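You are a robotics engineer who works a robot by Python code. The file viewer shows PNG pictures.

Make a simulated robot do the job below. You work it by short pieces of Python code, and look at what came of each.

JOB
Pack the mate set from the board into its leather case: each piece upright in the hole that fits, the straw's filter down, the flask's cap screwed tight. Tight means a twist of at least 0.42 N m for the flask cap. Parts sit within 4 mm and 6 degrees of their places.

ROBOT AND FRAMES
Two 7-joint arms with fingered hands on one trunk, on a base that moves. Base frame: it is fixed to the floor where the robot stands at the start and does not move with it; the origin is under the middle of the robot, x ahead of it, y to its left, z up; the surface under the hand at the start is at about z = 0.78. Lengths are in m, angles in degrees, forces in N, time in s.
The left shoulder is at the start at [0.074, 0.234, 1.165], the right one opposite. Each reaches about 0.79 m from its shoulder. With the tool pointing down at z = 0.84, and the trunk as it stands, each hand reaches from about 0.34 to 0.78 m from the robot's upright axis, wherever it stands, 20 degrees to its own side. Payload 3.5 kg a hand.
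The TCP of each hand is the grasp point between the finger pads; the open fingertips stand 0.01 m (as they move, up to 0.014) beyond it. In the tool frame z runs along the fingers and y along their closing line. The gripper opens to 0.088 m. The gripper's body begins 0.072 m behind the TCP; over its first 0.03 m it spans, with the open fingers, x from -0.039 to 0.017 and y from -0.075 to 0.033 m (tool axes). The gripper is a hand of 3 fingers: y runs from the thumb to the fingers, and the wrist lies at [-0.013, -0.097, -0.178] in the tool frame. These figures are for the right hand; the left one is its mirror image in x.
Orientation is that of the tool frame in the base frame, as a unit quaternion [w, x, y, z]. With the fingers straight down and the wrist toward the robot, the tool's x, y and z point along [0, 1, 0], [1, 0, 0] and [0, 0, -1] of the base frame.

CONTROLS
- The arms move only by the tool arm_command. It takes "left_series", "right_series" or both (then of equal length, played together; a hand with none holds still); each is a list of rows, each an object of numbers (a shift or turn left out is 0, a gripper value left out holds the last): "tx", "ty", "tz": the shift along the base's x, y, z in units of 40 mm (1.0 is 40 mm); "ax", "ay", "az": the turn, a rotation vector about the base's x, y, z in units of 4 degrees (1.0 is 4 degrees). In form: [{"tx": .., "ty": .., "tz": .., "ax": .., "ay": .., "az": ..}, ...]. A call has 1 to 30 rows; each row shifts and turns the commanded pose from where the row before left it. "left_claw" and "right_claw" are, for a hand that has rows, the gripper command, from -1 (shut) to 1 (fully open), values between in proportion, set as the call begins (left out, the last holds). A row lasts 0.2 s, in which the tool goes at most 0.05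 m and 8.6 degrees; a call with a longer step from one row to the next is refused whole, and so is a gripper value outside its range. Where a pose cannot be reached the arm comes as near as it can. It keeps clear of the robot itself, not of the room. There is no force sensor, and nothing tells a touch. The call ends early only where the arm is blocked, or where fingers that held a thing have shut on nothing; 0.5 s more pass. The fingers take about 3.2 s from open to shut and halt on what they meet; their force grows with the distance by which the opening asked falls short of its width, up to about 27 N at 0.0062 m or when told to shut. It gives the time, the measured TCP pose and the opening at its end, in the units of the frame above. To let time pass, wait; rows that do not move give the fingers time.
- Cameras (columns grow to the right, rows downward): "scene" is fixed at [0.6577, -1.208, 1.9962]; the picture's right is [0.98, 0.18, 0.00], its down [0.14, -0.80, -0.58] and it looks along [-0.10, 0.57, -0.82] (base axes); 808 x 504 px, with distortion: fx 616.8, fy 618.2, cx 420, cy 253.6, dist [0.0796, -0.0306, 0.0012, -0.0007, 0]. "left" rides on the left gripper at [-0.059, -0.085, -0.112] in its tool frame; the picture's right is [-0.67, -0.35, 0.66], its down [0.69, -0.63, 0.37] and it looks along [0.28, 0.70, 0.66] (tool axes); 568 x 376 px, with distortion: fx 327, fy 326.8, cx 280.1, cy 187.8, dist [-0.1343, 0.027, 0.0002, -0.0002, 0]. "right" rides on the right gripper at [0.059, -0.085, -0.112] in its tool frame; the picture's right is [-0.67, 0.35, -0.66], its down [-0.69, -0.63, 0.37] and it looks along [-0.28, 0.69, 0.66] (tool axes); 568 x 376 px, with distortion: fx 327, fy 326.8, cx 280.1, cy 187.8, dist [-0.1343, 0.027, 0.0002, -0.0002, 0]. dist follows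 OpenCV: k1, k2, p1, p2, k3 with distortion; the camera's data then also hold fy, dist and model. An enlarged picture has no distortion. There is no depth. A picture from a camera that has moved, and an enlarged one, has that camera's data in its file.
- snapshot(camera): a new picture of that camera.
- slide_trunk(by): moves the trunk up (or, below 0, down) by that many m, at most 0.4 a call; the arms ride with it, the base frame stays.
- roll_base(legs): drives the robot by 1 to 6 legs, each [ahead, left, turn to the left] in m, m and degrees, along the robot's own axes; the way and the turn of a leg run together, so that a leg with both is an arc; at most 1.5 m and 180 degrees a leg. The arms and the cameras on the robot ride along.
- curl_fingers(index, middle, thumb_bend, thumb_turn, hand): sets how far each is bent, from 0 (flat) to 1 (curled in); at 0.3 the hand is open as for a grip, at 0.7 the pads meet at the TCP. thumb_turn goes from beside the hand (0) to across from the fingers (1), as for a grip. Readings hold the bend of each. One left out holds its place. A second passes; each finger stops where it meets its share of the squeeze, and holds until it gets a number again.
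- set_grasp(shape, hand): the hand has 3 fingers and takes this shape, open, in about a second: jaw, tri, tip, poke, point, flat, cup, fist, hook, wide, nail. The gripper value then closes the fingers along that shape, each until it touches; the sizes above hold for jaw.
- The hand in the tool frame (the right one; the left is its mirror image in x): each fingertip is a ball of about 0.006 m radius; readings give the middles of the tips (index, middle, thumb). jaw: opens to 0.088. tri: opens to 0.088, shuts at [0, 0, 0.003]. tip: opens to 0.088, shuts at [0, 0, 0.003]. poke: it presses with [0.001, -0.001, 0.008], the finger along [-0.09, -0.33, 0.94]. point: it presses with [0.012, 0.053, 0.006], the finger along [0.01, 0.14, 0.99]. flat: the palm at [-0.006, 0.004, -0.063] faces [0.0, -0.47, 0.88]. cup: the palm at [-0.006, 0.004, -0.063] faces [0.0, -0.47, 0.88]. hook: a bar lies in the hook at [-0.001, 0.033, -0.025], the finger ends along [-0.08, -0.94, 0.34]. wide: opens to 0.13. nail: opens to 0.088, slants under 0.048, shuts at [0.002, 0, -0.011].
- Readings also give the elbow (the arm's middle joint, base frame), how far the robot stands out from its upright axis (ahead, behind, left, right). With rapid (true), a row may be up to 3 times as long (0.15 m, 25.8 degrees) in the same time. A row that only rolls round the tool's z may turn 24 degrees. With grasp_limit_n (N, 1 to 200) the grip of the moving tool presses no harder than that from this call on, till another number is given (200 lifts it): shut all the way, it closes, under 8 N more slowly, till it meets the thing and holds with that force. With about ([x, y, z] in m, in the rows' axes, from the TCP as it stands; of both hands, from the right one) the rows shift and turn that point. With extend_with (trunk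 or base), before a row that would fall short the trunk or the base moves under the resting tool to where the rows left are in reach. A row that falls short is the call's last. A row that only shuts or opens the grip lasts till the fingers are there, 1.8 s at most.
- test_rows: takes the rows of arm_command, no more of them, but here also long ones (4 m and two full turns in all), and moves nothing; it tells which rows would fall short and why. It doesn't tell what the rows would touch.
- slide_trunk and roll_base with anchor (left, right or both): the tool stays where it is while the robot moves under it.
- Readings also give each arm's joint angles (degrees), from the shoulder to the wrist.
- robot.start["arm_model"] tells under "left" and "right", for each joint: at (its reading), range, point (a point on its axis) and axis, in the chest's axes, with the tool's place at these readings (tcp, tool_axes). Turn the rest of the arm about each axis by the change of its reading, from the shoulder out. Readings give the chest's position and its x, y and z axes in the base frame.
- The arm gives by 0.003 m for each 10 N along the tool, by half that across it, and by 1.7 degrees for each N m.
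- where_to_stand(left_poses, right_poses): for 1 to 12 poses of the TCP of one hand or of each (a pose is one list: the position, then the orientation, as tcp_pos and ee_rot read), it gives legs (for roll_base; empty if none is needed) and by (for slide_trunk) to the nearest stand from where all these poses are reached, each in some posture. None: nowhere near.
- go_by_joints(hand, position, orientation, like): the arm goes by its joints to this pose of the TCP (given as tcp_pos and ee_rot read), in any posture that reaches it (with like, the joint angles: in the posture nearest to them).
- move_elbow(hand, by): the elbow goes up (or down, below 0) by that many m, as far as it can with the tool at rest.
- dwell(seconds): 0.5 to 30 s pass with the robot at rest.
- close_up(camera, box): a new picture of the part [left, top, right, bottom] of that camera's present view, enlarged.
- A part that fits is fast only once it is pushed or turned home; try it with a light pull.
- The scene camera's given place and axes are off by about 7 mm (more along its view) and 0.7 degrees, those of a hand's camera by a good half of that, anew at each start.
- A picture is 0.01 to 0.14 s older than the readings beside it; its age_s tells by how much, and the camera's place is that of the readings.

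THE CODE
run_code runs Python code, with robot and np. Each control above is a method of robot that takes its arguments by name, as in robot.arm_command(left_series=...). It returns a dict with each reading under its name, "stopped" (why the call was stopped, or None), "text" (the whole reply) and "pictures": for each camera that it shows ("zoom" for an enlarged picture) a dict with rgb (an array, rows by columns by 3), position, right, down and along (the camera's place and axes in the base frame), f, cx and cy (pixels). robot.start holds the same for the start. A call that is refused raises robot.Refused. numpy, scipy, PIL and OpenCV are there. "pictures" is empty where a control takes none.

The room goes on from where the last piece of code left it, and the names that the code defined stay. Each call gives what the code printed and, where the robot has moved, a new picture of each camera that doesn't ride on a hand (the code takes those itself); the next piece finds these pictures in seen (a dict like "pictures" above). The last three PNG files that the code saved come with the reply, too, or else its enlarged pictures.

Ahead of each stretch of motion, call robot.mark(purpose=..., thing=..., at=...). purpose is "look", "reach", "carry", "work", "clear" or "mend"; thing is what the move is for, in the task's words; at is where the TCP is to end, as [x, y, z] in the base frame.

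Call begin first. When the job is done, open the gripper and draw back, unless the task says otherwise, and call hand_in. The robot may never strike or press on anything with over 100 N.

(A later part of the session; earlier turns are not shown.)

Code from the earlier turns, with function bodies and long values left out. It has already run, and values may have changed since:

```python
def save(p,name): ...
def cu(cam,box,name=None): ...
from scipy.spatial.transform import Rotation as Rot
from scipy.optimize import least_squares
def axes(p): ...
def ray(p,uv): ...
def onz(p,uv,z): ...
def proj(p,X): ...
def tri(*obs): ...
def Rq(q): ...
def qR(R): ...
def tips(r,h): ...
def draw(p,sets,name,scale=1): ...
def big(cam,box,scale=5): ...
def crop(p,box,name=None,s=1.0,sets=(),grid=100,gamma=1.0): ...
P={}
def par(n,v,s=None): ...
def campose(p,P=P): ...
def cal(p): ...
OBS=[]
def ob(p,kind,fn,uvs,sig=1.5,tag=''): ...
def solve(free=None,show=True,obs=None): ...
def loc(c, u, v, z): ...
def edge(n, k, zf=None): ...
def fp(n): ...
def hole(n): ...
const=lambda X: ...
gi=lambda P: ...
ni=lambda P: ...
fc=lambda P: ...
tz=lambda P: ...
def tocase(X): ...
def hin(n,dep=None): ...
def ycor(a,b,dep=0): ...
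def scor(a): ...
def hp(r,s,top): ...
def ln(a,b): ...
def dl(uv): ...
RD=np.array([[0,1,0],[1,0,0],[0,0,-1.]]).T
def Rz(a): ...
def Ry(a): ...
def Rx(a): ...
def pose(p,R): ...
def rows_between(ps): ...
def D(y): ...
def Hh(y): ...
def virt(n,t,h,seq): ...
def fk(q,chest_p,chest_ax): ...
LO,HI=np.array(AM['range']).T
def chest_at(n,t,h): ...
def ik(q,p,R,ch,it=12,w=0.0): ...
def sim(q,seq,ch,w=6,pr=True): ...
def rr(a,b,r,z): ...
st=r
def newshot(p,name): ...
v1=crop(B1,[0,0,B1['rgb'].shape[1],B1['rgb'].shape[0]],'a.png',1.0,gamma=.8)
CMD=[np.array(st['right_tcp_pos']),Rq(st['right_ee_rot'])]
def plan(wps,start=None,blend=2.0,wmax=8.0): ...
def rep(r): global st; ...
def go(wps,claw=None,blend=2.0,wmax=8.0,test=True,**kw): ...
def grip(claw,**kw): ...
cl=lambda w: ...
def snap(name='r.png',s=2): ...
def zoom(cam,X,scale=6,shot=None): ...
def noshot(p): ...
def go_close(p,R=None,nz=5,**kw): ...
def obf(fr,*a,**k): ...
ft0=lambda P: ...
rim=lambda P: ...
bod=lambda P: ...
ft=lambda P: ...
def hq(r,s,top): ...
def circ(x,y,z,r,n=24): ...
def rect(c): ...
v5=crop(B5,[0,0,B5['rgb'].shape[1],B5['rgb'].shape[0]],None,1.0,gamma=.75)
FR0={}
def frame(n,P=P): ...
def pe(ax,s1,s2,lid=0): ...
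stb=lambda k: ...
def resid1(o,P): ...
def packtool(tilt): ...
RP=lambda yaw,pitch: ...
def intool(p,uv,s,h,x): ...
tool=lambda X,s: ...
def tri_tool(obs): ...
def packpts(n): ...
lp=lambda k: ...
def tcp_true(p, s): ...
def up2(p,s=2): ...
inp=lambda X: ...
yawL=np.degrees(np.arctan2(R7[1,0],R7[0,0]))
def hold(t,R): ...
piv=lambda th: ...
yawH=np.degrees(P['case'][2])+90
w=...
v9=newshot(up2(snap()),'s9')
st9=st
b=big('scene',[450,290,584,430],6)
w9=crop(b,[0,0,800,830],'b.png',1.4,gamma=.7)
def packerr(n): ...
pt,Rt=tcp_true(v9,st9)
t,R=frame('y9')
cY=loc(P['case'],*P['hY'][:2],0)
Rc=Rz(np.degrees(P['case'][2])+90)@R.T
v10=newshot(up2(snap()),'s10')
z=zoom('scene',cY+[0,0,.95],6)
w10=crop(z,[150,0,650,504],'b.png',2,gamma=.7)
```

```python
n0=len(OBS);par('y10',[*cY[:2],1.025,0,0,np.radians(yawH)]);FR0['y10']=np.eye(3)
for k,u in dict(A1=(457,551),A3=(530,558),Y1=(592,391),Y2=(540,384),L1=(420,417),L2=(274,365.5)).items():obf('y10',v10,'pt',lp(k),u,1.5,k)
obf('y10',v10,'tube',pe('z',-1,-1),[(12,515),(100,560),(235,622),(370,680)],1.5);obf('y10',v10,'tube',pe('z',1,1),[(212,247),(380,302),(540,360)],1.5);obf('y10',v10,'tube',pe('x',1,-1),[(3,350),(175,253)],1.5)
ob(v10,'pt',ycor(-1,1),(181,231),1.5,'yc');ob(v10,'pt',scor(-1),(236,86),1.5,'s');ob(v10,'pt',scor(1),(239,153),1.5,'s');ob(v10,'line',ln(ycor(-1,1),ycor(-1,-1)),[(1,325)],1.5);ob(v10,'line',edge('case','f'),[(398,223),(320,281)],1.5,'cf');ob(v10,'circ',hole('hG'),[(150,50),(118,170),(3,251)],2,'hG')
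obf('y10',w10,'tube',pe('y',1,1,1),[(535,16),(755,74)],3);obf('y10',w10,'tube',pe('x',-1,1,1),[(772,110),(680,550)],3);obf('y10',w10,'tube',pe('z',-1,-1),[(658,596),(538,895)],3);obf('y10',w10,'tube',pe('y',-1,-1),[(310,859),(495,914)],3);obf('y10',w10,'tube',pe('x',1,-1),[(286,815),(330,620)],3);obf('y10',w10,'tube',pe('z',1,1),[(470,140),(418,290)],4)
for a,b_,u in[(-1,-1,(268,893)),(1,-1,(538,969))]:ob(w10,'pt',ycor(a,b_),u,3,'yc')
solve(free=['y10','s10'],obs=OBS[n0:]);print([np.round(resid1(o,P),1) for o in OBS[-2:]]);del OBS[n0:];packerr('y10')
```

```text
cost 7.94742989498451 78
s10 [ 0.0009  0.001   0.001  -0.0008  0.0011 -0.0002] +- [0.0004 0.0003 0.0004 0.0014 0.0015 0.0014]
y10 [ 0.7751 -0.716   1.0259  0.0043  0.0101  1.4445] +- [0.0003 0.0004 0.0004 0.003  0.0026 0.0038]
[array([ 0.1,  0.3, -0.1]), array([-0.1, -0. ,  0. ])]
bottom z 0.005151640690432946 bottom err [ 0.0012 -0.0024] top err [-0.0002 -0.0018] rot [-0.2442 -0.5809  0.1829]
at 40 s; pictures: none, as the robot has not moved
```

```python
t,R=frame('y10');Rc=Rz(np.degrees(P['case'][2])+90)@R.T
pa=cY+[0,0,t[2]]+Rc@(CMD[0]-t)+[-.0003,.0003,0];Ra=Rc@CMD[1]
go([(pa-[0,0,.002],Ra,.003),(pa-[0,0,.014],Ra,.005)],blend=1)
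snap();z=zoom('scene',cY+[0,0,.94],6);crop(z,[150,0,650,504],'b.png',2,gamma=.7)
```

```text
5 rows
t 41.4 stopped None tcp [0.7683, -0.7158, 0.9844] err mm [-0.7  0.4  0.5] deg [0.25 0.09 0.16] w 0.0773
  q [-9.1, 69.1, 56.5, 42.5, 133.6, -83.2, -112.2] tips [[0.006, 0.0463, 0.0027], [-0.0077, 0.0422, 0.0041], [0.0007, -0.0464, 0.0017]] elbow [0.3605, -0.7211, 1.0658] chest [-0.0488, -0.3958, 1.1502]
{"right joints allow a turn about the tool's z of": [360.0, -360.0]}
at 41 s; pictures: scene, r.png, b.png
```

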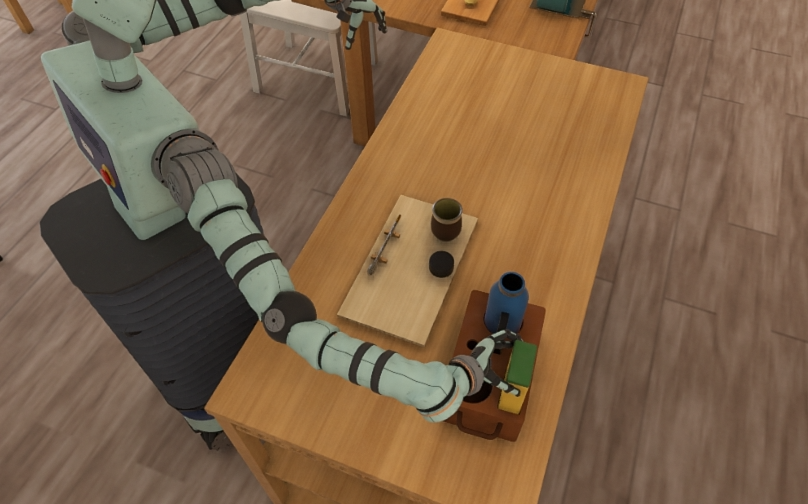

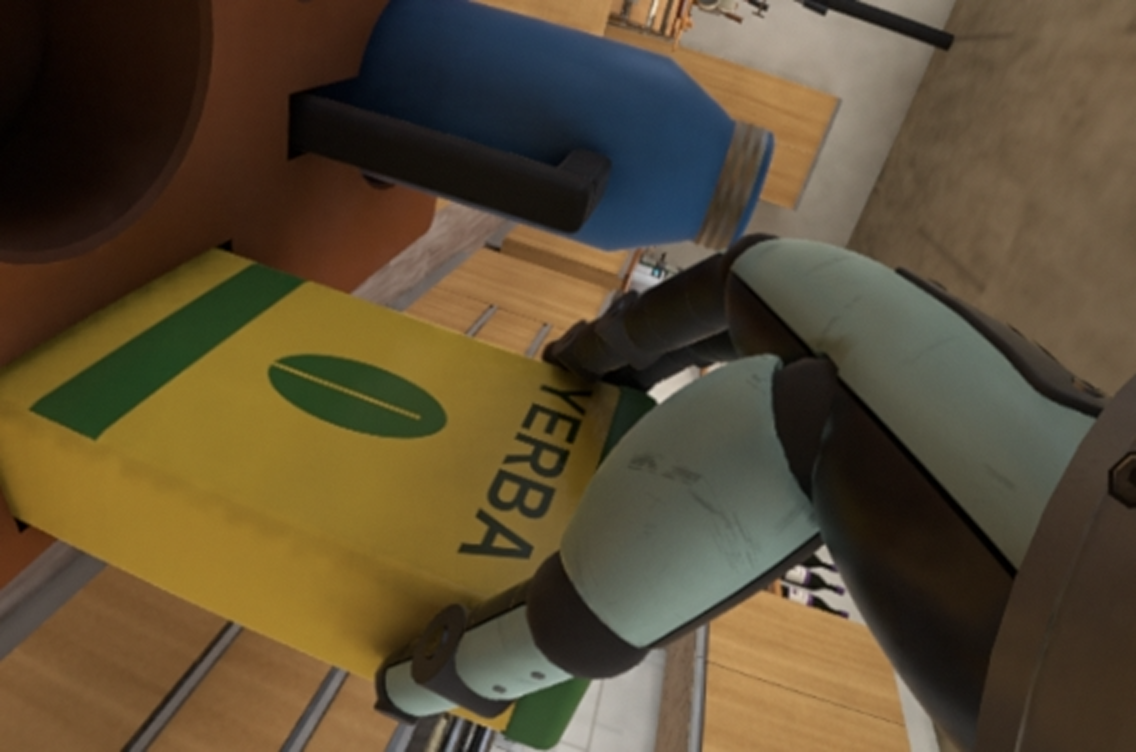

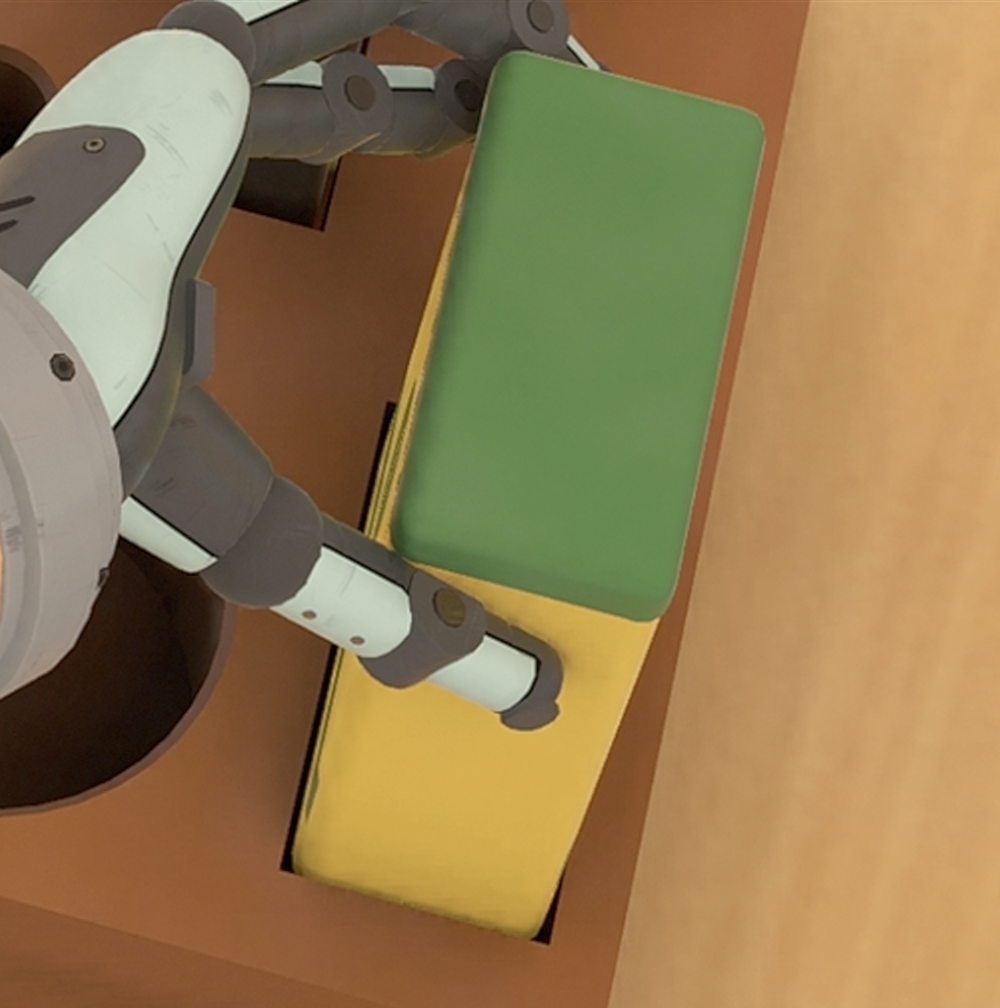

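```python
go([(pa-[0,0,.085],Ra,.013),(pa-[0,0,.094],Ra,.004)],blend=1.5)
snap();z=zoom('scene',cY+[0,0,.92],6);crop(z,[0,0,808,504],'b.png',1.5,gamma=.7)
```

```text
10 rows
t 44.3 stopped None tcp [0.7664, -0.7161, 0.9058] err mm [-2.6  0.1  1.9] deg [0.25 0.09 0.16] w 0.0782
  q [-0.9, 65.0, 54.3, 31.5, 130.7, -84.1, -124.2] tips [[0.006, 0.0463, 0.0027], [-0.009, 0.0424, 0.0046], [0.0007, -0.0464, 0.0017]] elbow [0.3719, -0.7034, 1.0382] chest [-0.0488, -0.3957, 1.1502]
{"right joints allow a turn about the tool's z of": [360.0, -360.0]}
at 44 s; pictures: scene, r.png, b.png
```

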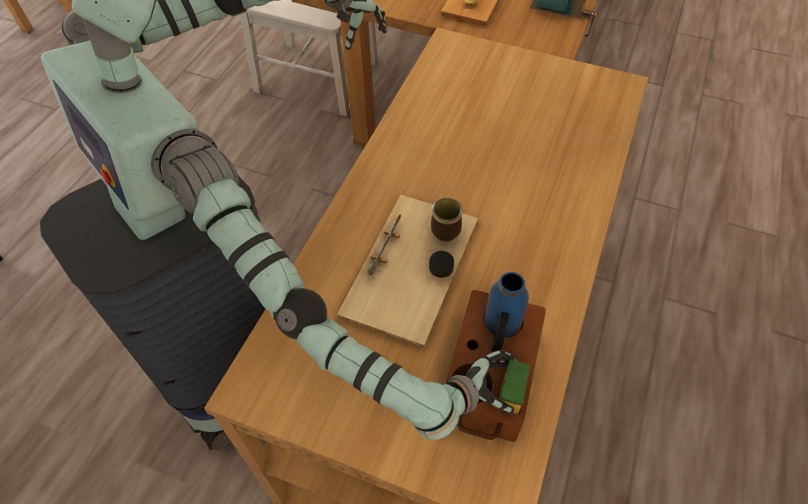

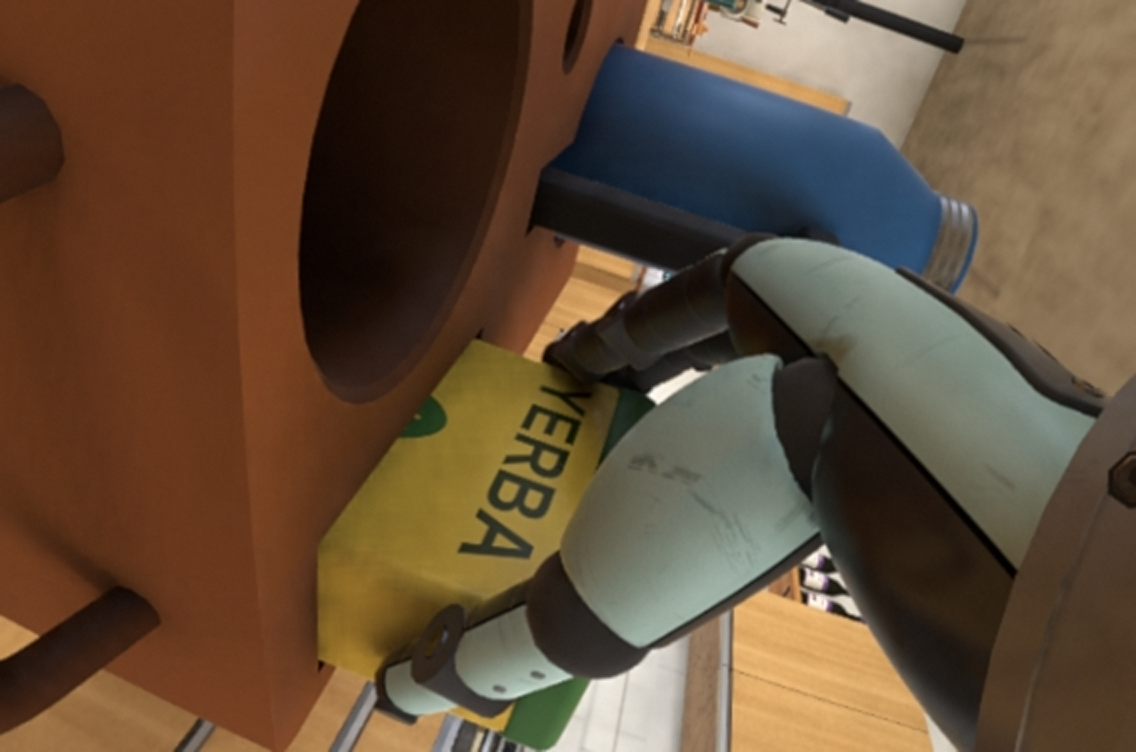

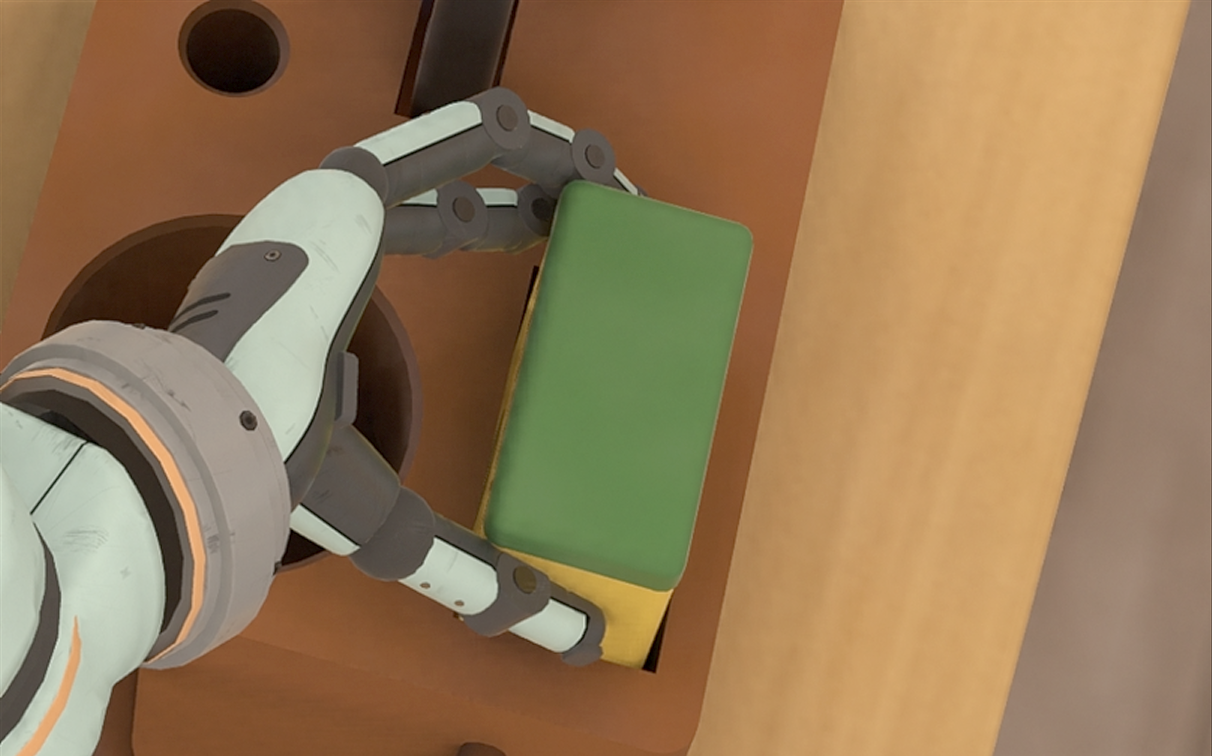

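```python
clw=lambda w:-1+2*w/.13
robot.mark(purpose='clear',thing='yerba pack',at=(CMD[0]+[-.05,0,.04]).tolist())
grip(clw(.096))
us=(P['send']-P['stip']);Ls=np.linalg.norm(us);us/=Ls;yawS=np.degrees(np.arctan2(-us[1],-us[0]))-90;print(P['stip'],P['send'],Ls,yawS,P['board'][5])
for a,b_ in[((692,218),(271,457)),((711,259),(311,470))]:
    X,e=tri((cal(v5),a),(cal(v1),b_));print('lug',X,e,(X-P['stip'])@us)
gS=P['stip']+us*.031;RS=D(yawS);pS=gS+[0,0,.003]
ch=(np.array(st['chest position']),st['chest axes'])
for yw in(15,80,90):
    seq=[(CMD[0]+[-.05,0,.04],CMD[1]),([.58,-.6,.97],D(55)),(pS+[0,0,.05],RS),(pS,RS),(pS+[0,0,.025],RS),([.52,-.42,.98],Rz((yw-78)*.4-12)@Rx(45)@RD),([.688,-.632,1.06],Hh(yw)),([.688,-.632,.95],Hh(yw)),(np.array([.688,-.632,.96])-.04*Hh(yw)[:,2],Hh(yw)),([.56,-.55,.98],D(30)),([.592,-.294,.93],D(45))]
    print(yw,robot.test_rows(right_series=rows_between([tuple(CMD)]+[(np.array(p),R) for p,R in seq]))['text'].split('\n')[0]);sim(st['right_joint angles'],seq,ch,w=3)
z=zoom('scene',cY+[0,0,.92],6);crop(z,[0,0,808,504],'b.png',1.5,gamma=.7)
```

```text
t 46.0 stopped None tcp [0.7665, -0.7159, 0.9055] err mm [-2.5  0.3  1.6] deg [0.25 0.09 0.16] w 0.0913
  q [-0.6, 65.1, 54.2, 31.0, 130.7, -84.2, -124.5] tips [[0.0053, 0.0498, 0.0026], [-0.0102, 0.0527, 0.0012], [0.0, -0.0549, -0.0012]] elbow [0.3726, -0.7009, 1.038] chest [-0.0493, -0.3956, 1.1503]
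{"right joints allow a turn about the tool's z of": [360.0, -360.0]}
[ 0.4737 -0.2692  0.8072] [ 0.4347 -0.456   0.8065] 0.19084257356944778 -11.790918376225235 0.7928865519705951
lug [ 0.4547 -0.3164  0.8028] [0.0005, 0.0005] 0.05015071993408821
lug [ 0.4685 -0.3208  0.8056] [0.0004, 0.0004] 0.051639751161540154
15 right hand would fall short: row 6, 7 (row 6: joint 4, 7 at its end (1 is at the shoulder); short by 0.06 m and 16.0 degrees; another posture of the arm reaches the last pose; with extend_with the robot looks for a place from which the rows are in reach)
[ 0.72 -0.72  0.94] [ -17.   57.   60.   60.  131.  -79. -111.] 0.0 elb [ 0.31 -0.75  1.02]
[ 0.58 -0.6   0.97] [-53.  69.  59. 101. 124. -69. -11.] 0.0 elb [ 0.27 -0.8   1.14]
[ 0.47 -0.3   0.86] [-64. 145.  45. 119.  84. -80. 170.] 0.0376 elb [ 0.43 -0.5   1.26]
[ 0.47 -0.3   0.81] [-64. 145.  42. 115.  76. -74. 170.] 0.0922 elb [ 0.43 -0.5   1.26]
[ 0.47 -0.3   0.84] [-64. 145.  43. 117.  80. -77. 170.] 0.0637 elb [ 0.43 -0.5   1.26]
[ 0.52 -0.42  0.98] [ -29.   77.   24.  142.   54. -105.  170.] 0.0883 elb [ 0.34 -0.76  1.1 ]
[ 0.69 -0.63  1.06] [-15.  40.  43. 117.  -3. -71. 170.] 0.03 elb [ 0.26 -0.72  0.94]
[ 0.69 -0.63  0.95] [ -9.  24.  40. 106. -29. -50. 170.] 0.0002 elb [ 0.22 -0.66  0.88]
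[ 0.65 -0.64  0.96] [-14.  19.  43. 114. -26. -50. 166.] 0.0 elb [ 0.18 -0.67  0.88]
[ 0.56 -0.55  0.98] [-64.  73.  63. 119.  94. -59.  40.] 0.0253 elb [ 0.27 -0.8   1.18]
[ 0.59 -0.29  0.93] [-52. 132.  30. 100.  83. -23.  62.] 0.0001 elb [ 0.42 -0.57  1.28]
80 every row is in reach
[ 0.72 -0.72  0.94] [ -17.   57.   60.   60.  131.  -79. -111.] 0.0 elb [ 0.31 -0.75  1.02]
[ 0.58 -0.6   0.97] [-53.  69.  59. 101. 124. -69. -11.] 0.0 elb [ 0.27 -0.8   1.14]
[ 0.47 -0.3   0.86] [-64. 145.  45. 119.  84. -80. 170.] 0.0376 elb [ 0.43 -0.5   1.26]
[ 0.47 -0.3   0.81] [-64. 145.  42. 115.  76. -74. 170.] 0.0922 elb [ 0.43 -0.5   1.26]
[ 0.47 -0.3   0.84] [-64. 145.  43. 117.  80. -77. 170.] 0.0637 elb [ 0.43 -0.5   1.26]
[ 0.52 -0.42  0.98] [-60.  78.  46. 139.  38. -50. 146.] 0.025 elb [ 0.3  -0.79  1.17]
[ 0.69 -0.63  1.06] [-55.  75.  35.  74.  22.  48. 133.] 0.0328 elb [ 0.29 -0.79  1.15]
[ 0.69 -0.63  0.95] [-33.  70.  13.  62.  16.  56. 125.] 0.0 elb [ 0.31 -0.77  1.07]
[ 0.68 -0.67  0.96] [-36.  71.  13.  56.  14.  64. 125.] 0.0 elb [ 0.31 -0.78  1.08]
[ 0.56 -0.55  0.98] [ -35.   61.   57.  120. -136.   88.  170.] 0.0395 elb [ 0.28 -0.79  1.07]
[ 0.59 -0.29  0.93] [  21.   56.    7.  106. -162.   98.  170.] 0.0014 elb [ 0.41 -0.6   0.99]
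90 every row is in reach
[ 0.72 -0.72  0.94] [ -17.   57.   60.   60.  131.  -79. -111.] 0.0 elb [ 0.31 -0.75  1.02]
[ 0.58 -0.6   0.97] [-53.  69.  59. 101. 124. -69. -11.] 0.0 elb [ 0.27 -0.8   1.14]
[ 0.47 -0.3   0.86] [-64. 145.  45. 119.  84. -80. 170.] 0.0376 elb [ 0.43 -0.5   1.26]
[ 0.47 -0.3   0.81] [-64. 145.  42. 115.  76. -74. 170.] 0.0922 elb [ 0.43 -0.5   1.26]
[ 0.47 -0.3   0.84] [-64. 145.  43. 117.  80. -77. 170.] 0.0637 elb [ 0.43 -0.5   1.26]
[ 0.52 -0.42  0.98] [-61.  77.  47. 137.  40. -44. 138.] 0.0216 elb [ 0.29 -0.79  1.17]
[ 0.69 -0.63  1.06] [-44.  78.  29.  61.   4.  66. 140.] 0.1145 elb [ 0.32 -0.78  1.13]
[ 0.69 -0.63  0.95] [-21.  70.   9.  45.  -5.  75. 131.] 0.0 elb [ 0.34 -0.75  1.06]
[ 0.69 -0.67  0.96] [-16.  72.   4.  31. -10.  88. 130.] 0.0001 elb [ 0.35 -0.73  1.06]
[ 0.56 -0.55  0.98] [ -36.   61.   57.  120. -135.   87.  170.] 0.0319 elb [ 0.28 -0.79  1.07]
[ 0.59 -0.29  0.93] [  21.   56.    7.  106. -162.   98.  170.] 0.0017 elb [ 0.41 -0.6   0.99]
at 46 s; pictures: scene, b.png
```

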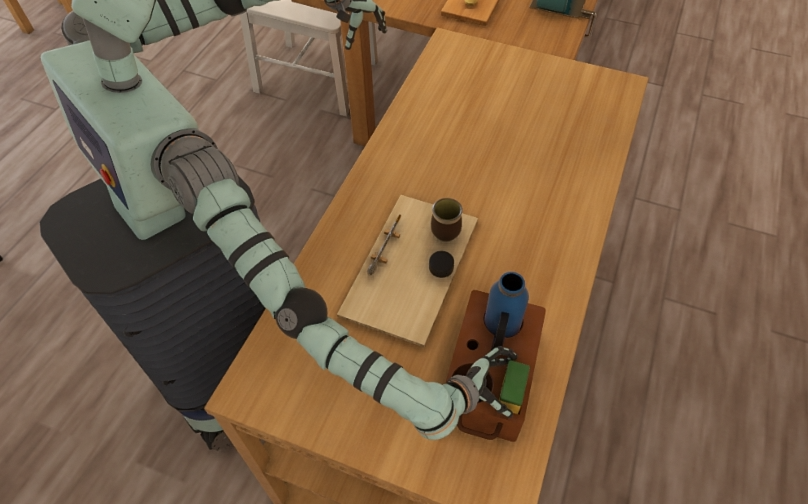

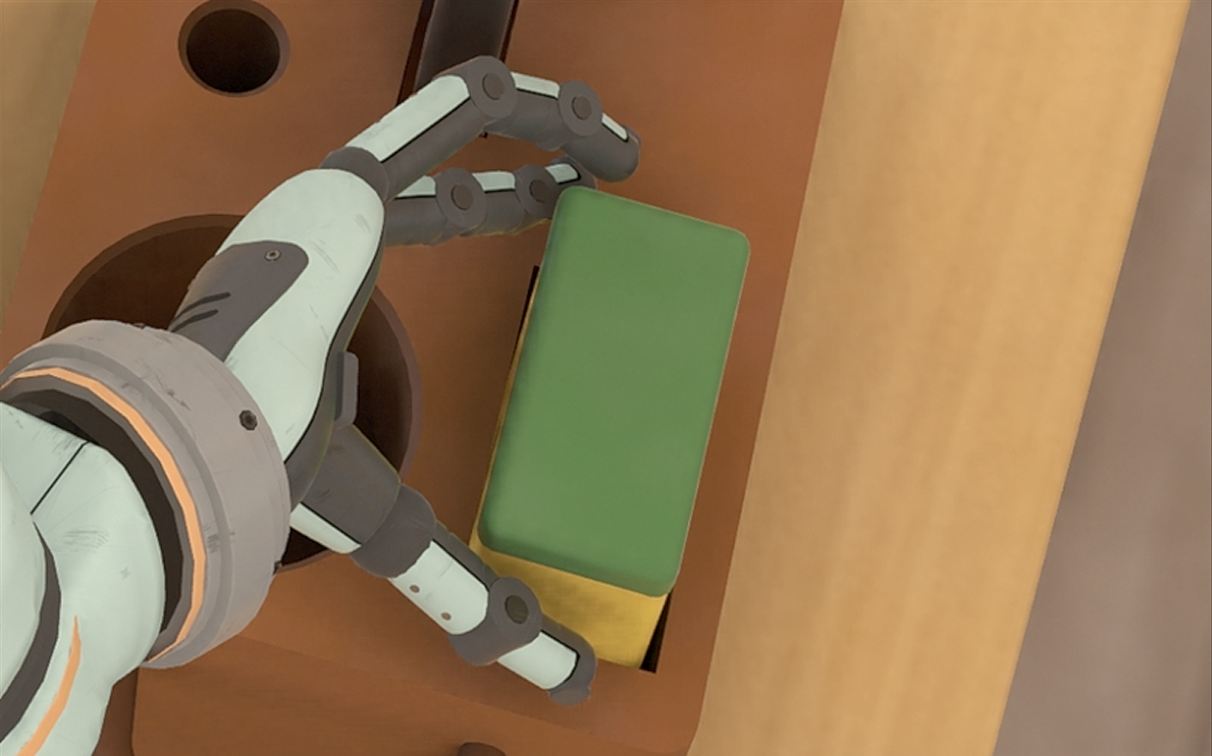

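```python
def family(p,R,seeds,zs=np.arange(.94,1.3,.04)):
    for q0 in seeds:
        q=np.array(q0,float)
        for ze in zs:
            def f(q):
                a,b,pts=fk(q,*ch);return np.r_[p-a,0.2*Rot.from_matrix(R@b.T).as_rotvec(),0.05*(pts[3][2]-ze)]
            s=least_squares(f,q);q=s.x
            print('  ',np.round(fk(q,*ch)[2][3],2),np.round(q),'margin',round(min((q-LO).min(),(HI-q).min())),round(np.linalg.norm(s.fun[:6]),4))
print('pick');family(pS,RS,[[26,61,-38,122,75,-136,165]])
print('above');family(pS+[0,0,.04],RS,[[26,61,-38,122,75,-136,165]])
for yw in(50,80):
    print('place',yw);family(np.array([.688,-.632,1.0]),Hh(yw),[[-20,40,50,90,150,-50,0]])
```

```text
pick
   [ 0.37 -0.58  0.94] [  20.   46.  -25.  120.   68. -144.  152.] margin 20 0.0
   [ 0.41 -0.58  0.98] [  26.   55.  -35.  120.   73. -138.  159.] margin 13 0.0
   [ 0.43 -0.57  1.02] [  34.   63.  -46.  121.   75. -131.  164.] margin 8 0.0
   [ 0.45 -0.56  1.06] [  44.   68.  -60.  121.   76. -123.  167.] margin 5 0.0
   [ 0.46 -0.54  1.1 ] [  57.   72.  -76.  121.   77. -115.  170.] margin 2 0.0
   [ 0.47 -0.51  1.14] [  72.   73.  -95.  122.   76. -105.  173.] margin -1 0.0
   [ 0.47 -0.48  1.18] [  88.   70. -115.  121.   75.  -95.  176.] margin -4 0.0
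   [ 0.46 -0.44  1.22] [ 102.   63. -134.  121.   74.  -83.  180.] margin -8 0.0
   [ 0.42 -0.37  1.26] [ 115.   48. -153.  120.   71.  -65.  187.] margin -15 0.0
   [ 0.36 -0.3   1.28] [ 121.   31. -167.  120.   64.  -46.  198.] margin -26 0.0001
above
   [ 0.38 -0.57  0.94] [  22.   45.  -20.  124.   84. -162.  163.] margin 2 0.0
   [ 0.41 -0.57  0.98] [  27.   55.  -28.  124.   86. -153.  166.] margin 6 0.0
   [ 0.43 -0.57  1.02] [  33.   62.  -38.  125.   86. -143.  168.] margin 4 0.0
   [ 0.45 -0.57  1.06] [  41.   69.  -50.  125.   85. -134.  169.] margin 3 0.0
   [ 0.46 -0.56  1.1 ] [  53.   74.  -64.  125.   85. -124.  170.] margin 2 0.0
   [ 0.47 -0.54  1.14] [  67.   76.  -82.  126.   83. -115.  172.] margin 0 0.0
   [ 0.47 -0.51  1.18] [  83.   76. -101.  126.   82. -105.  173.] margin -1 0.0
   [ 0.46 -0.48  1.22] [  99.   72. -121.  125.   80.  -94.  175.] margin -3 0.0
   [ 0.45 -0.44  1.26] [ 112.   64. -139.  125.   78.  -81.  178.] margin -6 0.0
   [ 0.41 -0.38  1.3 ] [ 123.   49. -157.  124.   74.  -62.  183.] margin -11 0.0
place 50
   [ 0.22 -0.74  0.94] [-22.  34.  52. 100.  62. -16.  82.] margin 44 0.0
   [ 0.22 -0.77  0.98] [-30.  42.  45.  99.  16.  -7. 134.] margin 36 0.0
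   [ 0.23 -0.79  1.02] [-37.  49.  40.  99. -46. -12. 207.] margin -35 0.0
   [ 0.24 -0.8   1.06] [-43.  56.  35.  98. -58. -21. 231.] margin -59 0.0
   [ 0.26 -0.81  1.1 ] [-49.  64.  31.  98. -58. -31. 244.] margin -72 0.0
   [ 0.28 -0.8   1.14] [-56.  72.  27.  98. -54. -41. 255.] margin -83 0.0
   [ 0.3  -0.79  1.18] [-64.  81.  24.  97. -47. -53. 266.] margin -94 0.0
   [ 0.34 -0.75  1.22] [-77.  93.  25.  96. -37. -67. 280.] margin -108 0.0
   [ 0.41 -0.65  1.26] [-229.  100.  149.   95.  -17.  -95.  310.] margin -163 0.0
   [ 0.41 -0.65  1.26] [-229.  100.  149.   95.  -17.  -95.  310.] margin -163 0.0002
place 80
   [ 0.3  -0.69  0.94] [ -5.  41.  69.  71. 128. -72.  37.] margin 36 0.0
   [ 0.28 -0.74  0.98] [-18.  48.  54.  70. 149. -56.  22.] margin 15 0.0
   [ 0.28 -0.77  1.02] [-27.  55.  44.  70. 171. -49.   7.] margin -7 0.0
   [ 0.28 -0.78  1.06] [-35.  62.  35.  69. 195. -47.  -9.] margin -31 0.0
   [ 0.3  -0.79  1.1 ] [-41.  70.  25.  69. 221. -50. -22.] margin -57 0.0
   [ 0.32 -0.78  1.14] [-47.  80.  15.  69. 246. -58. -31.] margin -82 0.0
   [ 0.35 -0.75  1.18] [-50.  93.  -3.  68. 275. -74. -34.] margin -111 0.0
   [ 0.4  -0.68  1.2 ] [  47.  106. -126.   70.  308.  -99.  -25.] margin -144 0.0001
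   [ 0.41 -0.68  1.2 ] [  48.  106. -128.   70.  308.  -99.  -25.] margin -144 0.0002
   [ 0.4  -0.68  1.2 ] [  48.  106. -128.   70.  308.  -99.  -25.] margin -144 0.0004
at 46 s; pictures: none, as the robot has not moved
```

```python
for ro in(-20,15,25):
    R=D(yawS)@Rx(ro);print(ro,R[:,2],R@[-.013,-.097,-.178]);family(pS+[0,0,.03],R,[[26,61,-38,122,75,-136,165]],zs=[.98,1.04,1.1])
for yw in(70,80,90):
  for zz in(.95,1.06):
    print('place',yw,zz);family(np.array([.688,-.632,zz]),Hh(yw),[[-5,41,69,71,128,-72,37]],zs=[.93,.96,1.0])
```

```text
-20 [ 0.3348 -0.0699 -0.9397] [-0.1515  0.0183  0.1341]
   [ 0.39 -0.56  0.95] [  26.   48.  -40.  124.   82. -180.  190.] margin -18 0.0007
   [ 0.45 -0.53  1.04] [  47.   62.  -67.  125.   93. -167.  204.] margin -32 0.0
   [ 0.46 -0.49  1.1 ] [  66.   65.  -90.  125.   89. -149.  204.] margin -32 0.0
15 [-0.2534  0.0529 -0.9659] [-0.0493 -0.003   0.197 ]
   [ 0.4  -0.58  0.98] [  24.   55.  -19.  118.   90. -139.  151.] margin 21 0.0
   [ 0.44 -0.59  1.04] [  32.   67.  -34.  119.   90. -123.  151.] margin 21 0.0
   [ 0.45 -0.58  1.1 ] [  46.   76.  -54.  120.   89. -107.  151.] margin 21 0.0
25 [-0.4137  0.0864 -0.9063] [-0.0151 -0.0101  0.2023]
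   [ 0.4  -0.59  0.98] [  23.   54.  -14.  113.   98. -136.  144.] margin 28 0.0
   [ 0.43 -0.6   1.04] [  30.   67.  -28.  114.   96. -117.  142.] margin 30 0.0
   [ 0.45 -0.59  1.1 ] [  42.   78.  -48.  115.   96. -100.  140.] margin 29 0.0
place 70 0.95
   [ 0.25 -0.71  0.93] [-13.  36.  58.  76. 132. -48.  22.] margin 32 0.0
   [ 0.25 -0.74  0.96] [-21.  42.  48.  75. 150. -39.   9.] margin 14 0.0
   [ 0.26 -0.77  1.  ] [-28.  50.  38.  75. 179. -34. -12.] margin -15 0.0
place 70 1.06
   [ 0.29 -0.69  0.93] [ -5.  38.  74.  88. 108. -63.  54.] margin 56 0.0
   [ 0.26 -0.73  0.96] [-17.  42.  65.  88. 118. -48.  47.] margin 46 0.0
   [ 0.25 -0.77  1.  ] [-27.  48.  57.  87. 133. -35.  35.] margin 31 0.0
place 80 0.95
   [ 0.3  -0.68  0.93] [ -2.  39.  69.  64. 130. -75.  29.] margin 34 0.0
   [ 0.28 -0.72  0.96] [-14.  45.  53.  63. 150. -62.  16.] margin 14 0.0
   [ 0.28 -0.75  1.  ] [-22.  53.  39.  63. 175. -54.   0.] margin -11 0.0
place 80 1.06
   [ 0.34 -0.64  0.94] [ 11.  41.  86.  77. 112. -94.  57.] margin 52 0.0
   [ 0.39 -0.58  0.96] [  30.   43.  103.   77.  102. -120.   64.] margin 44 0.0
   [ 0.43 -0.54  1.  ] [  43.   47.  114.   76.   96. -139.   67.] margin 25 0.0
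place 90 0.95
   [ 0.35 -0.65  0.95] [  11.   45.   86.   47.  123. -105.   36.] margin 41 0.0001
   [ 0.37 -0.62  0.96] [  19.   46.  100.   47.  111. -117.   40.] margin 45 0.0
   [ 0.41 -0.59  1.  ] [  35.   53.  131.   46.   85. -139.   44.] margin 16 0.0
place 90 1.06
   [ 0.36 -0.65  0.97] [  11.   49.   86.   63.  122. -106.   55.] margin 42 0.0001
   [ 0.36 -0.65  0.97] [  11.   49.   86.   63.  122. -106.   55.] margin 42 0.0
   [ 0.32 -0.73  1.  ] [-11.  54.  63.  62. 147. -78.  37.] margin 17 0.0
at 46 s; pictures: none, as the robot has not moved
```

```python
RS=D(yawS)@Rx(14);gS=P['stip']+us*.029;pS=gS-RS@[0,0,.003]
back=-(Rz(yawH)@packtool(55))[:,2]
w1=[(CMD[0]+back*.045,CMD[1],.02)]
w2=[([.62,-.66,.985],Rz(62)@packtool(25),.035),([.53,-.47,.96],D(30)@Rx(10),.035),(pS+[0,-.01,.07],RS,.035),(pS+[0,0,.03],RS,.015)]
ps=plan(w2,start=w1[0][:2],blend=3,wmax=7);print(len(ps),robot.test_rows(right_series=rows_between([tuple(CMD)]+ps))['text'])
go(w1,blend=1)
robot.mark(purpose='reach',thing='straw',at=pS.tolist())
go(w2,claw=clw(.019),blend=3,wmax=7)
v11=newshot(up2(snap()),'s11');st11=st
```

```text
26 every row is in reach
right fingertips at the last pose, as now bent (base frame): [[0.515, -0.302, 0.827], [0.515, -0.317, 0.828], [0.415, -0.286, 0.855]]
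4 rows
t 48.0 stopped None tcp [0.7307, -0.7101, 0.9302] err mm [-1.7  1.6  0.5] deg [0.25 0.09 0.16] w 0.0913
  q [-16.1, 58.0, 57.0, 56.5, 132.4, -76.6, -114.2] tips [[0.0053, 0.0498, 0.0026], [-0.0102, 0.0545, 0.0015], [-0.0006, -0.0544, 0.0]] elbow [0.3192, -0.7435, 1.0191] chest [-0.0495, -0.396, 1.1507]
{"right joints allow a turn about the tool's z of": [360.0, -360.0]}
25 rows
t 53.5 stopped None tcp [0.4684, -0.299, 0.8426] err mm [-0.1 -1.3  2.6] deg [-0.04  0.13  0.02] w 0.0214
  q [-66.5, 146.4, 43.4, 113.2, 88.9, -62.7, 150.4] tips [[0.0044, 0.0158, 0.0029], [-0.0102, 0.0159, 0.0026], [0.0, -0.0158, 0.0022]] elbow [0.428, -0.4936, 1.2555] chest [-0.0497, -0.3942, 1.1505]
{"right joints allow a turn about the tool's z of": [0.0, -70.0]}
at 54 s; pictures: scene, r.png
```

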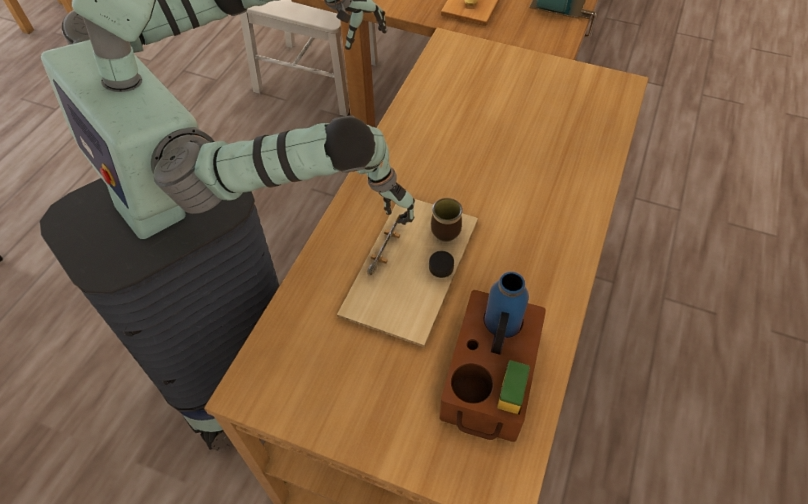

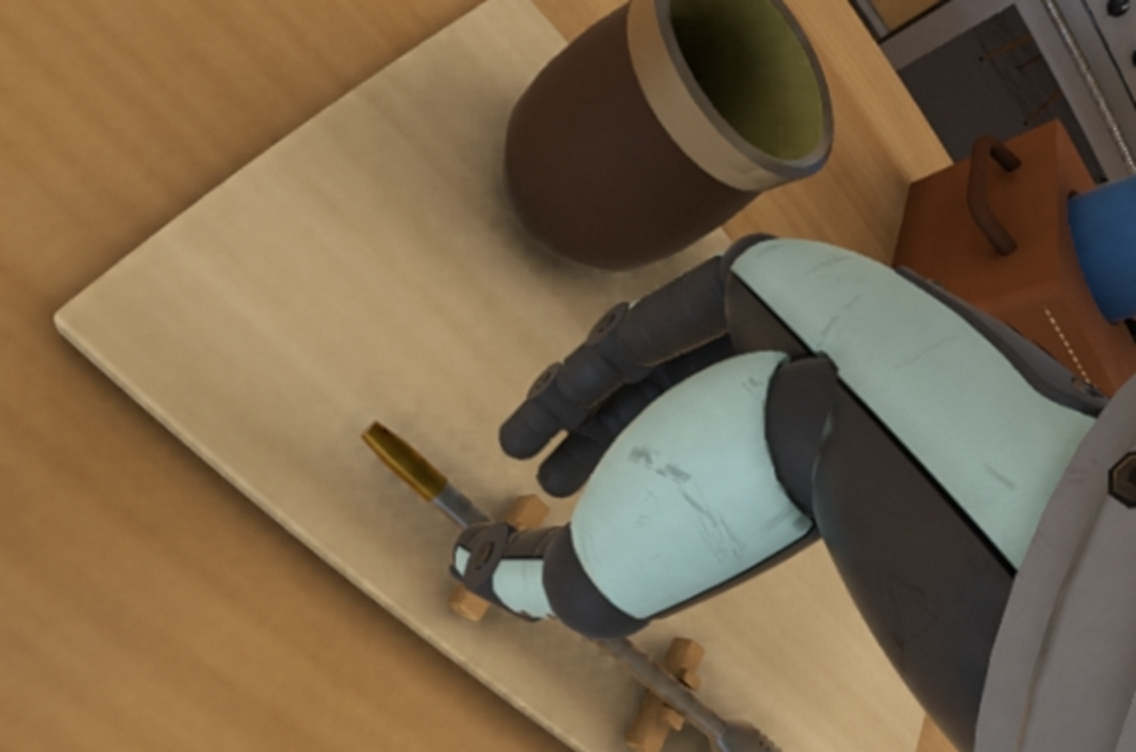

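```python
ob(v11,'pt',fp('stip'),(369,428),1.5,'stip');ob(v11,'pt',fp('sgold'),(439,490),1.5,'sg');ob(v11,'tube',stb(0),[(447,480),(430,501),(726,723),(707,740)],1.5,'st')
ob(v11,'line',edge('board','l'),[(58,312),(485,2)],1.5,'bl');ob(v11,'line',edge('board','f'),[(533,2),(566,40),(722,229)],1.5,'bf');ob(v11,'circ',gi,[(822,110),(785,160),(670,20),(715,110)],1.5,'gi');ob(v11,'line',edge('table','f'),[(850,2),(950,160)],1.5,'tf')
solve(free=['s11','stip','sgold','send','gourd','board','right'],show=True)
pt,Rt=tcp_true(v11,st11);e=pt-CMD[0];print('true-cmd',e)
us=(P['send']-P['stip']);Ls=np.linalg.norm(us);us/=Ls;gS=P['stip']+us*.029;pS=gS-RS@[0,0,.003]
print(robot.test_rows(right_series=rows_between(plan([(pS-e,RS,.01)])))['text'])
z=zoom('scene',gS,6);draw(cal(z),[np.array(st['right_fingertips'])@Rt.T+pt,[gS]],'a.png',1.5)
```

```text
cost 77.80941155213958 720
right [ 0.0057  0.0013  0.0023  0.0063 -0.0005  0.0004] +- [0.0001 0.0001 0.0002 0.0005 0.0004 0.0005]
board [ 0.5238 -0.398  -0.2064  0.1044  0.1893  0.7929] +- [0.0002 0.0003 0.0014 0.0002 0.0003 0.0004]
gourd [ 0.5914 -0.2944  0.8834  0.0352] +- [0.0002 0.0003 0.0003 0.0003]
stip [ 0.4737 -0.2698  0.8079] +- [0.0003 0.0004 0.0007]
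send [ 0.4346 -0.4559  0.8061] +- [0.0003 0.0008 0.0007]
sgold [ 0.4686 -0.2942  0.8085] +- [0.0004 0.0004 0.0008]
s11 [ 0.0004 -0.0014 -0.0006  0.0017  0.0004 -0.0003] +- [0.0004 0.0004 0.0005 0.0014 0.0014 0.0014]
  big right s2 cl [ 0.8 -3.5]
true-cmd [ 0.0012 -0.0005  0.0037]
right hand would fall short: row 1, 2, 3, 4, 5 (row 1: joint 1, 2 at its end (1 is at the shoulder); short by 0.004 m and 0.0 degrees; another posture of the arm reaches the last pose; with extend_with the robot looks for a place from which the rows are in reach)
right fingertips at the last pose, as now bent (base frame): [[0.481, -0.295, 0.801], [0.478, -0.31, 0.801], [0.45, -0.294, 0.81]]
at 54 s; pictures: scene, a.png
```

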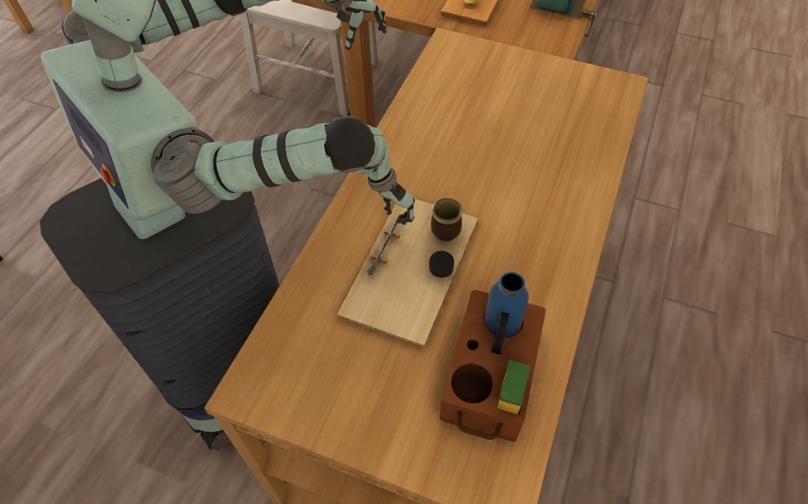

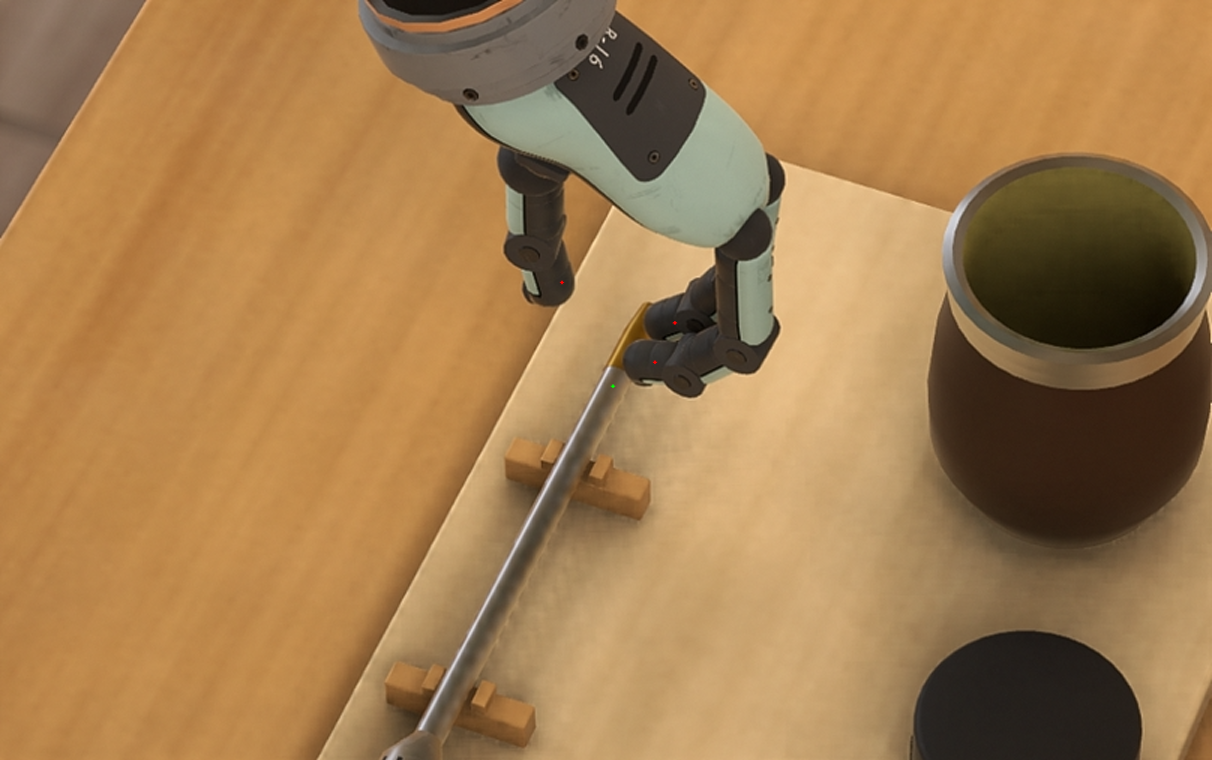

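```python
for ro in(6,10,17,20,23):
    R=D(yawS)@Rx(ro);print(ro,robot.test_rows(right_series=rows_between(plan([(gS-R@[0,0,.003]-e,R,.01)])))['text'].split('\n')[0][:150])
ch=(np.array(st['chest position']),st['chest axes'])
qa=np.array(st['right_joint angles'])
for qb in([-17,42,65,88,118,-48,47],[-5,41,69,77,122,-72,50]):
    for s in np.linspace(0,1,9):
        p,R,pts=fk(qa+(np.array(qb)-qa)*s,*ch);print(np.round(p,3),'filter',np.round(p+R@[-.162,0,.003],3),'elbow',np.round(pts[3],2))
    print()
```

```text
6 right hand would fall short: row 1, 2, 3, 4, 5 (row 1: joint 1, 2 at its end (1 is at the shoulder); short by 0.004 m and 1.0 degrees; another posture
10 right hand would fall short: row 1, 2, 3, 4, 5 (row 1: joint 1, 2 at its end (1 is at the shoulder); short by 0.004 m and 0.0 degrees; another posture
17 right hand would fall short: row 1, 2, 3, 4, 5 (row 1: joint 1, 2 at its end (1 is at the shoulder); short by 0.004 m and 0.0 degrees; another posture
20 right hand would fall short: row 1, 2, 3, 4, 5 (row 1: joint 1, 2 at its end (1 is at the shoulder); short by 0.004 m and 0.0 degrees; another posture
23 right hand would fall short: row 1, 3, 4, 6 (row 1: joint 1, 2 at its end (1 is at the shoulder); short by 0.004 m and 0.0 degrees; another posture of
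[ 0.464 -0.299  0.846] filter [ 0.43  -0.457  0.843] elbow [ 0.43 -0.49  1.26]
[ 0.522 -0.293  0.913] filter [ 0.483 -0.447  0.883] elbow [ 0.42 -0.56  1.27]
[ 0.573 -0.306  0.982] filter [ 0.532 -0.451  0.923] elbow [ 0.41 -0.62  1.26]
[ 0.615 -0.339  1.046] filter [ 0.575 -0.469  0.957] elbow [ 0.39 -0.68  1.24]
[ 0.647 -0.389  1.096] filter [ 0.612 -0.497  0.981] elbow [ 0.37 -0.73  1.2 ]
[ 0.67  -0.451  1.127] filter [ 0.643 -0.533  0.99 ] elbow [ 0.34 -0.76  1.15]
[ 0.684 -0.518  1.132] filter [ 0.666 -0.572  0.98 ] elbow [ 0.32 -0.77  1.09]
[ 0.688 -0.582  1.109] filter [ 0.681 -0.607  0.95 ] elbow [ 0.29 -0.76  1.02]
[ 0.685 -0.633  1.059] filter [ 0.686 -0.631  0.897] elbow [ 0.26 -0.73  0.96]

[ 0.464 -0.299  0.846] filter [ 0.43  -0.457  0.843] elbow [ 0.43 -0.49  1.26]
[ 0.537 -0.291  0.929] filter [ 0.497 -0.445  0.898] elbow [ 0.42 -0.56  1.27]
[ 0.597 -0.311  1.012] filter [ 0.553 -0.455  0.953] elbow [ 0.41 -0.62  1.27]
[ 0.641 -0.356  1.082] filter [ 0.597 -0.486  0.996] elbow [ 0.39 -0.68  1.24]
[ 0.671 -0.418  1.13 ] filter [ 0.629 -0.528  1.019] elbow [ 0.37 -0.73  1.2 ]
[ 0.688 -0.487  1.148] filter [ 0.651 -0.573  1.015] elbow [ 0.35 -0.75  1.14]
[ 0.695 -0.55   1.133] filter [ 0.665 -0.607  0.984] elbow [ 0.33 -0.75  1.07]
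[ 0.694 -0.596  1.087] filter [ 0.671 -0.621  0.929] elbow [ 0.31 -0.73  1.  ]
[ 0.687 -0.613  1.019] filter [ 0.671 -0.606  0.858] elbow [ 0.3  -0.69  0.94]
at 54 s; pictures: scene
```

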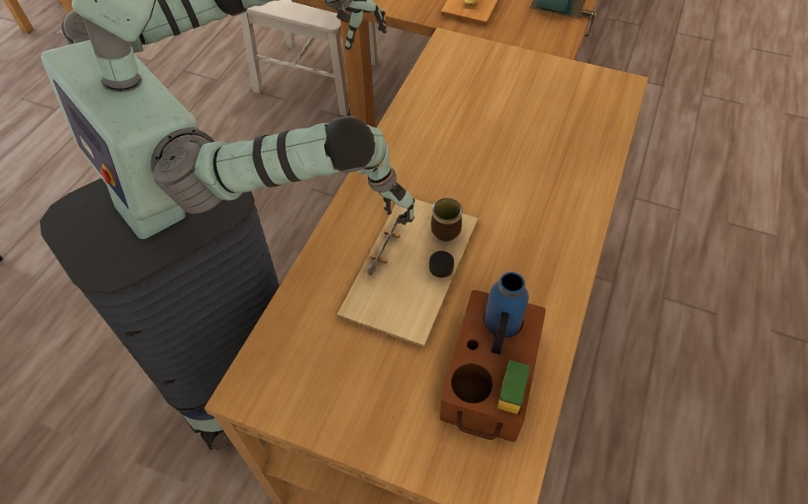

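```python
r=robot.slide_trunk(by=-0.02);CMD[0]=CMD[0]-[0,0,.02];rep(r);print(r['chest axes'],r['trunk travel left (down, up)'])
print(robot.test_rows(right_series=rows_between(plan([(pS-e*.7,RS,.005)])))['text'])
print(robot.test_rows(right_series=[{'tx':0}])['text'],np.array(st['right_fingertips'])@CMD[1].T+CMD[0])
v12=newshot(up2(snap()),'s12')
```

```text
t 54.5 stopped None tcp [0.4662, -0.2972, 0.8229] err mm [-2.3  0.5  2.9] deg [-0.32 -0.09 -0.02] w 0.0214
  q [-63.0, 146.3, 41.1, 115.1, 88.7, -62.4, 151.8] tips [[0.0044, 0.0158, 0.0029], [-0.0102, 0.0159, 0.0026], [0.0, -0.0158, 0.0022]] elbow [0.4296, -0.4867, 1.2401] chest [-0.0447, -0.3877, 1.1294]
[[0.6343, 0.7553, -0.1647], [-0.7656, 0.6433, 0.0013], [0.1069, 0.1253, 0.9863]] [-0.207, 0.248]
every row is in reach
right fingertips at the last pose, as now bent (base frame): [[0.481, -0.295, 0.802], [0.478, -0.31, 0.802], [0.45, -0.294, 0.811]]
every row is in reach
right fingertips at the last pose, as now bent (base frame): [[0.482, -0.295, 0.814], [0.479, -0.31, 0.814], [0.451, -0.294, 0.823]] [[ 0.4837 -0.2964  0.8133]
 [ 0.4809 -0.3107  0.8136]
 [ 0.4529 -0.2945  0.8217]]
at 54 s; pictures: scene, r.png
```

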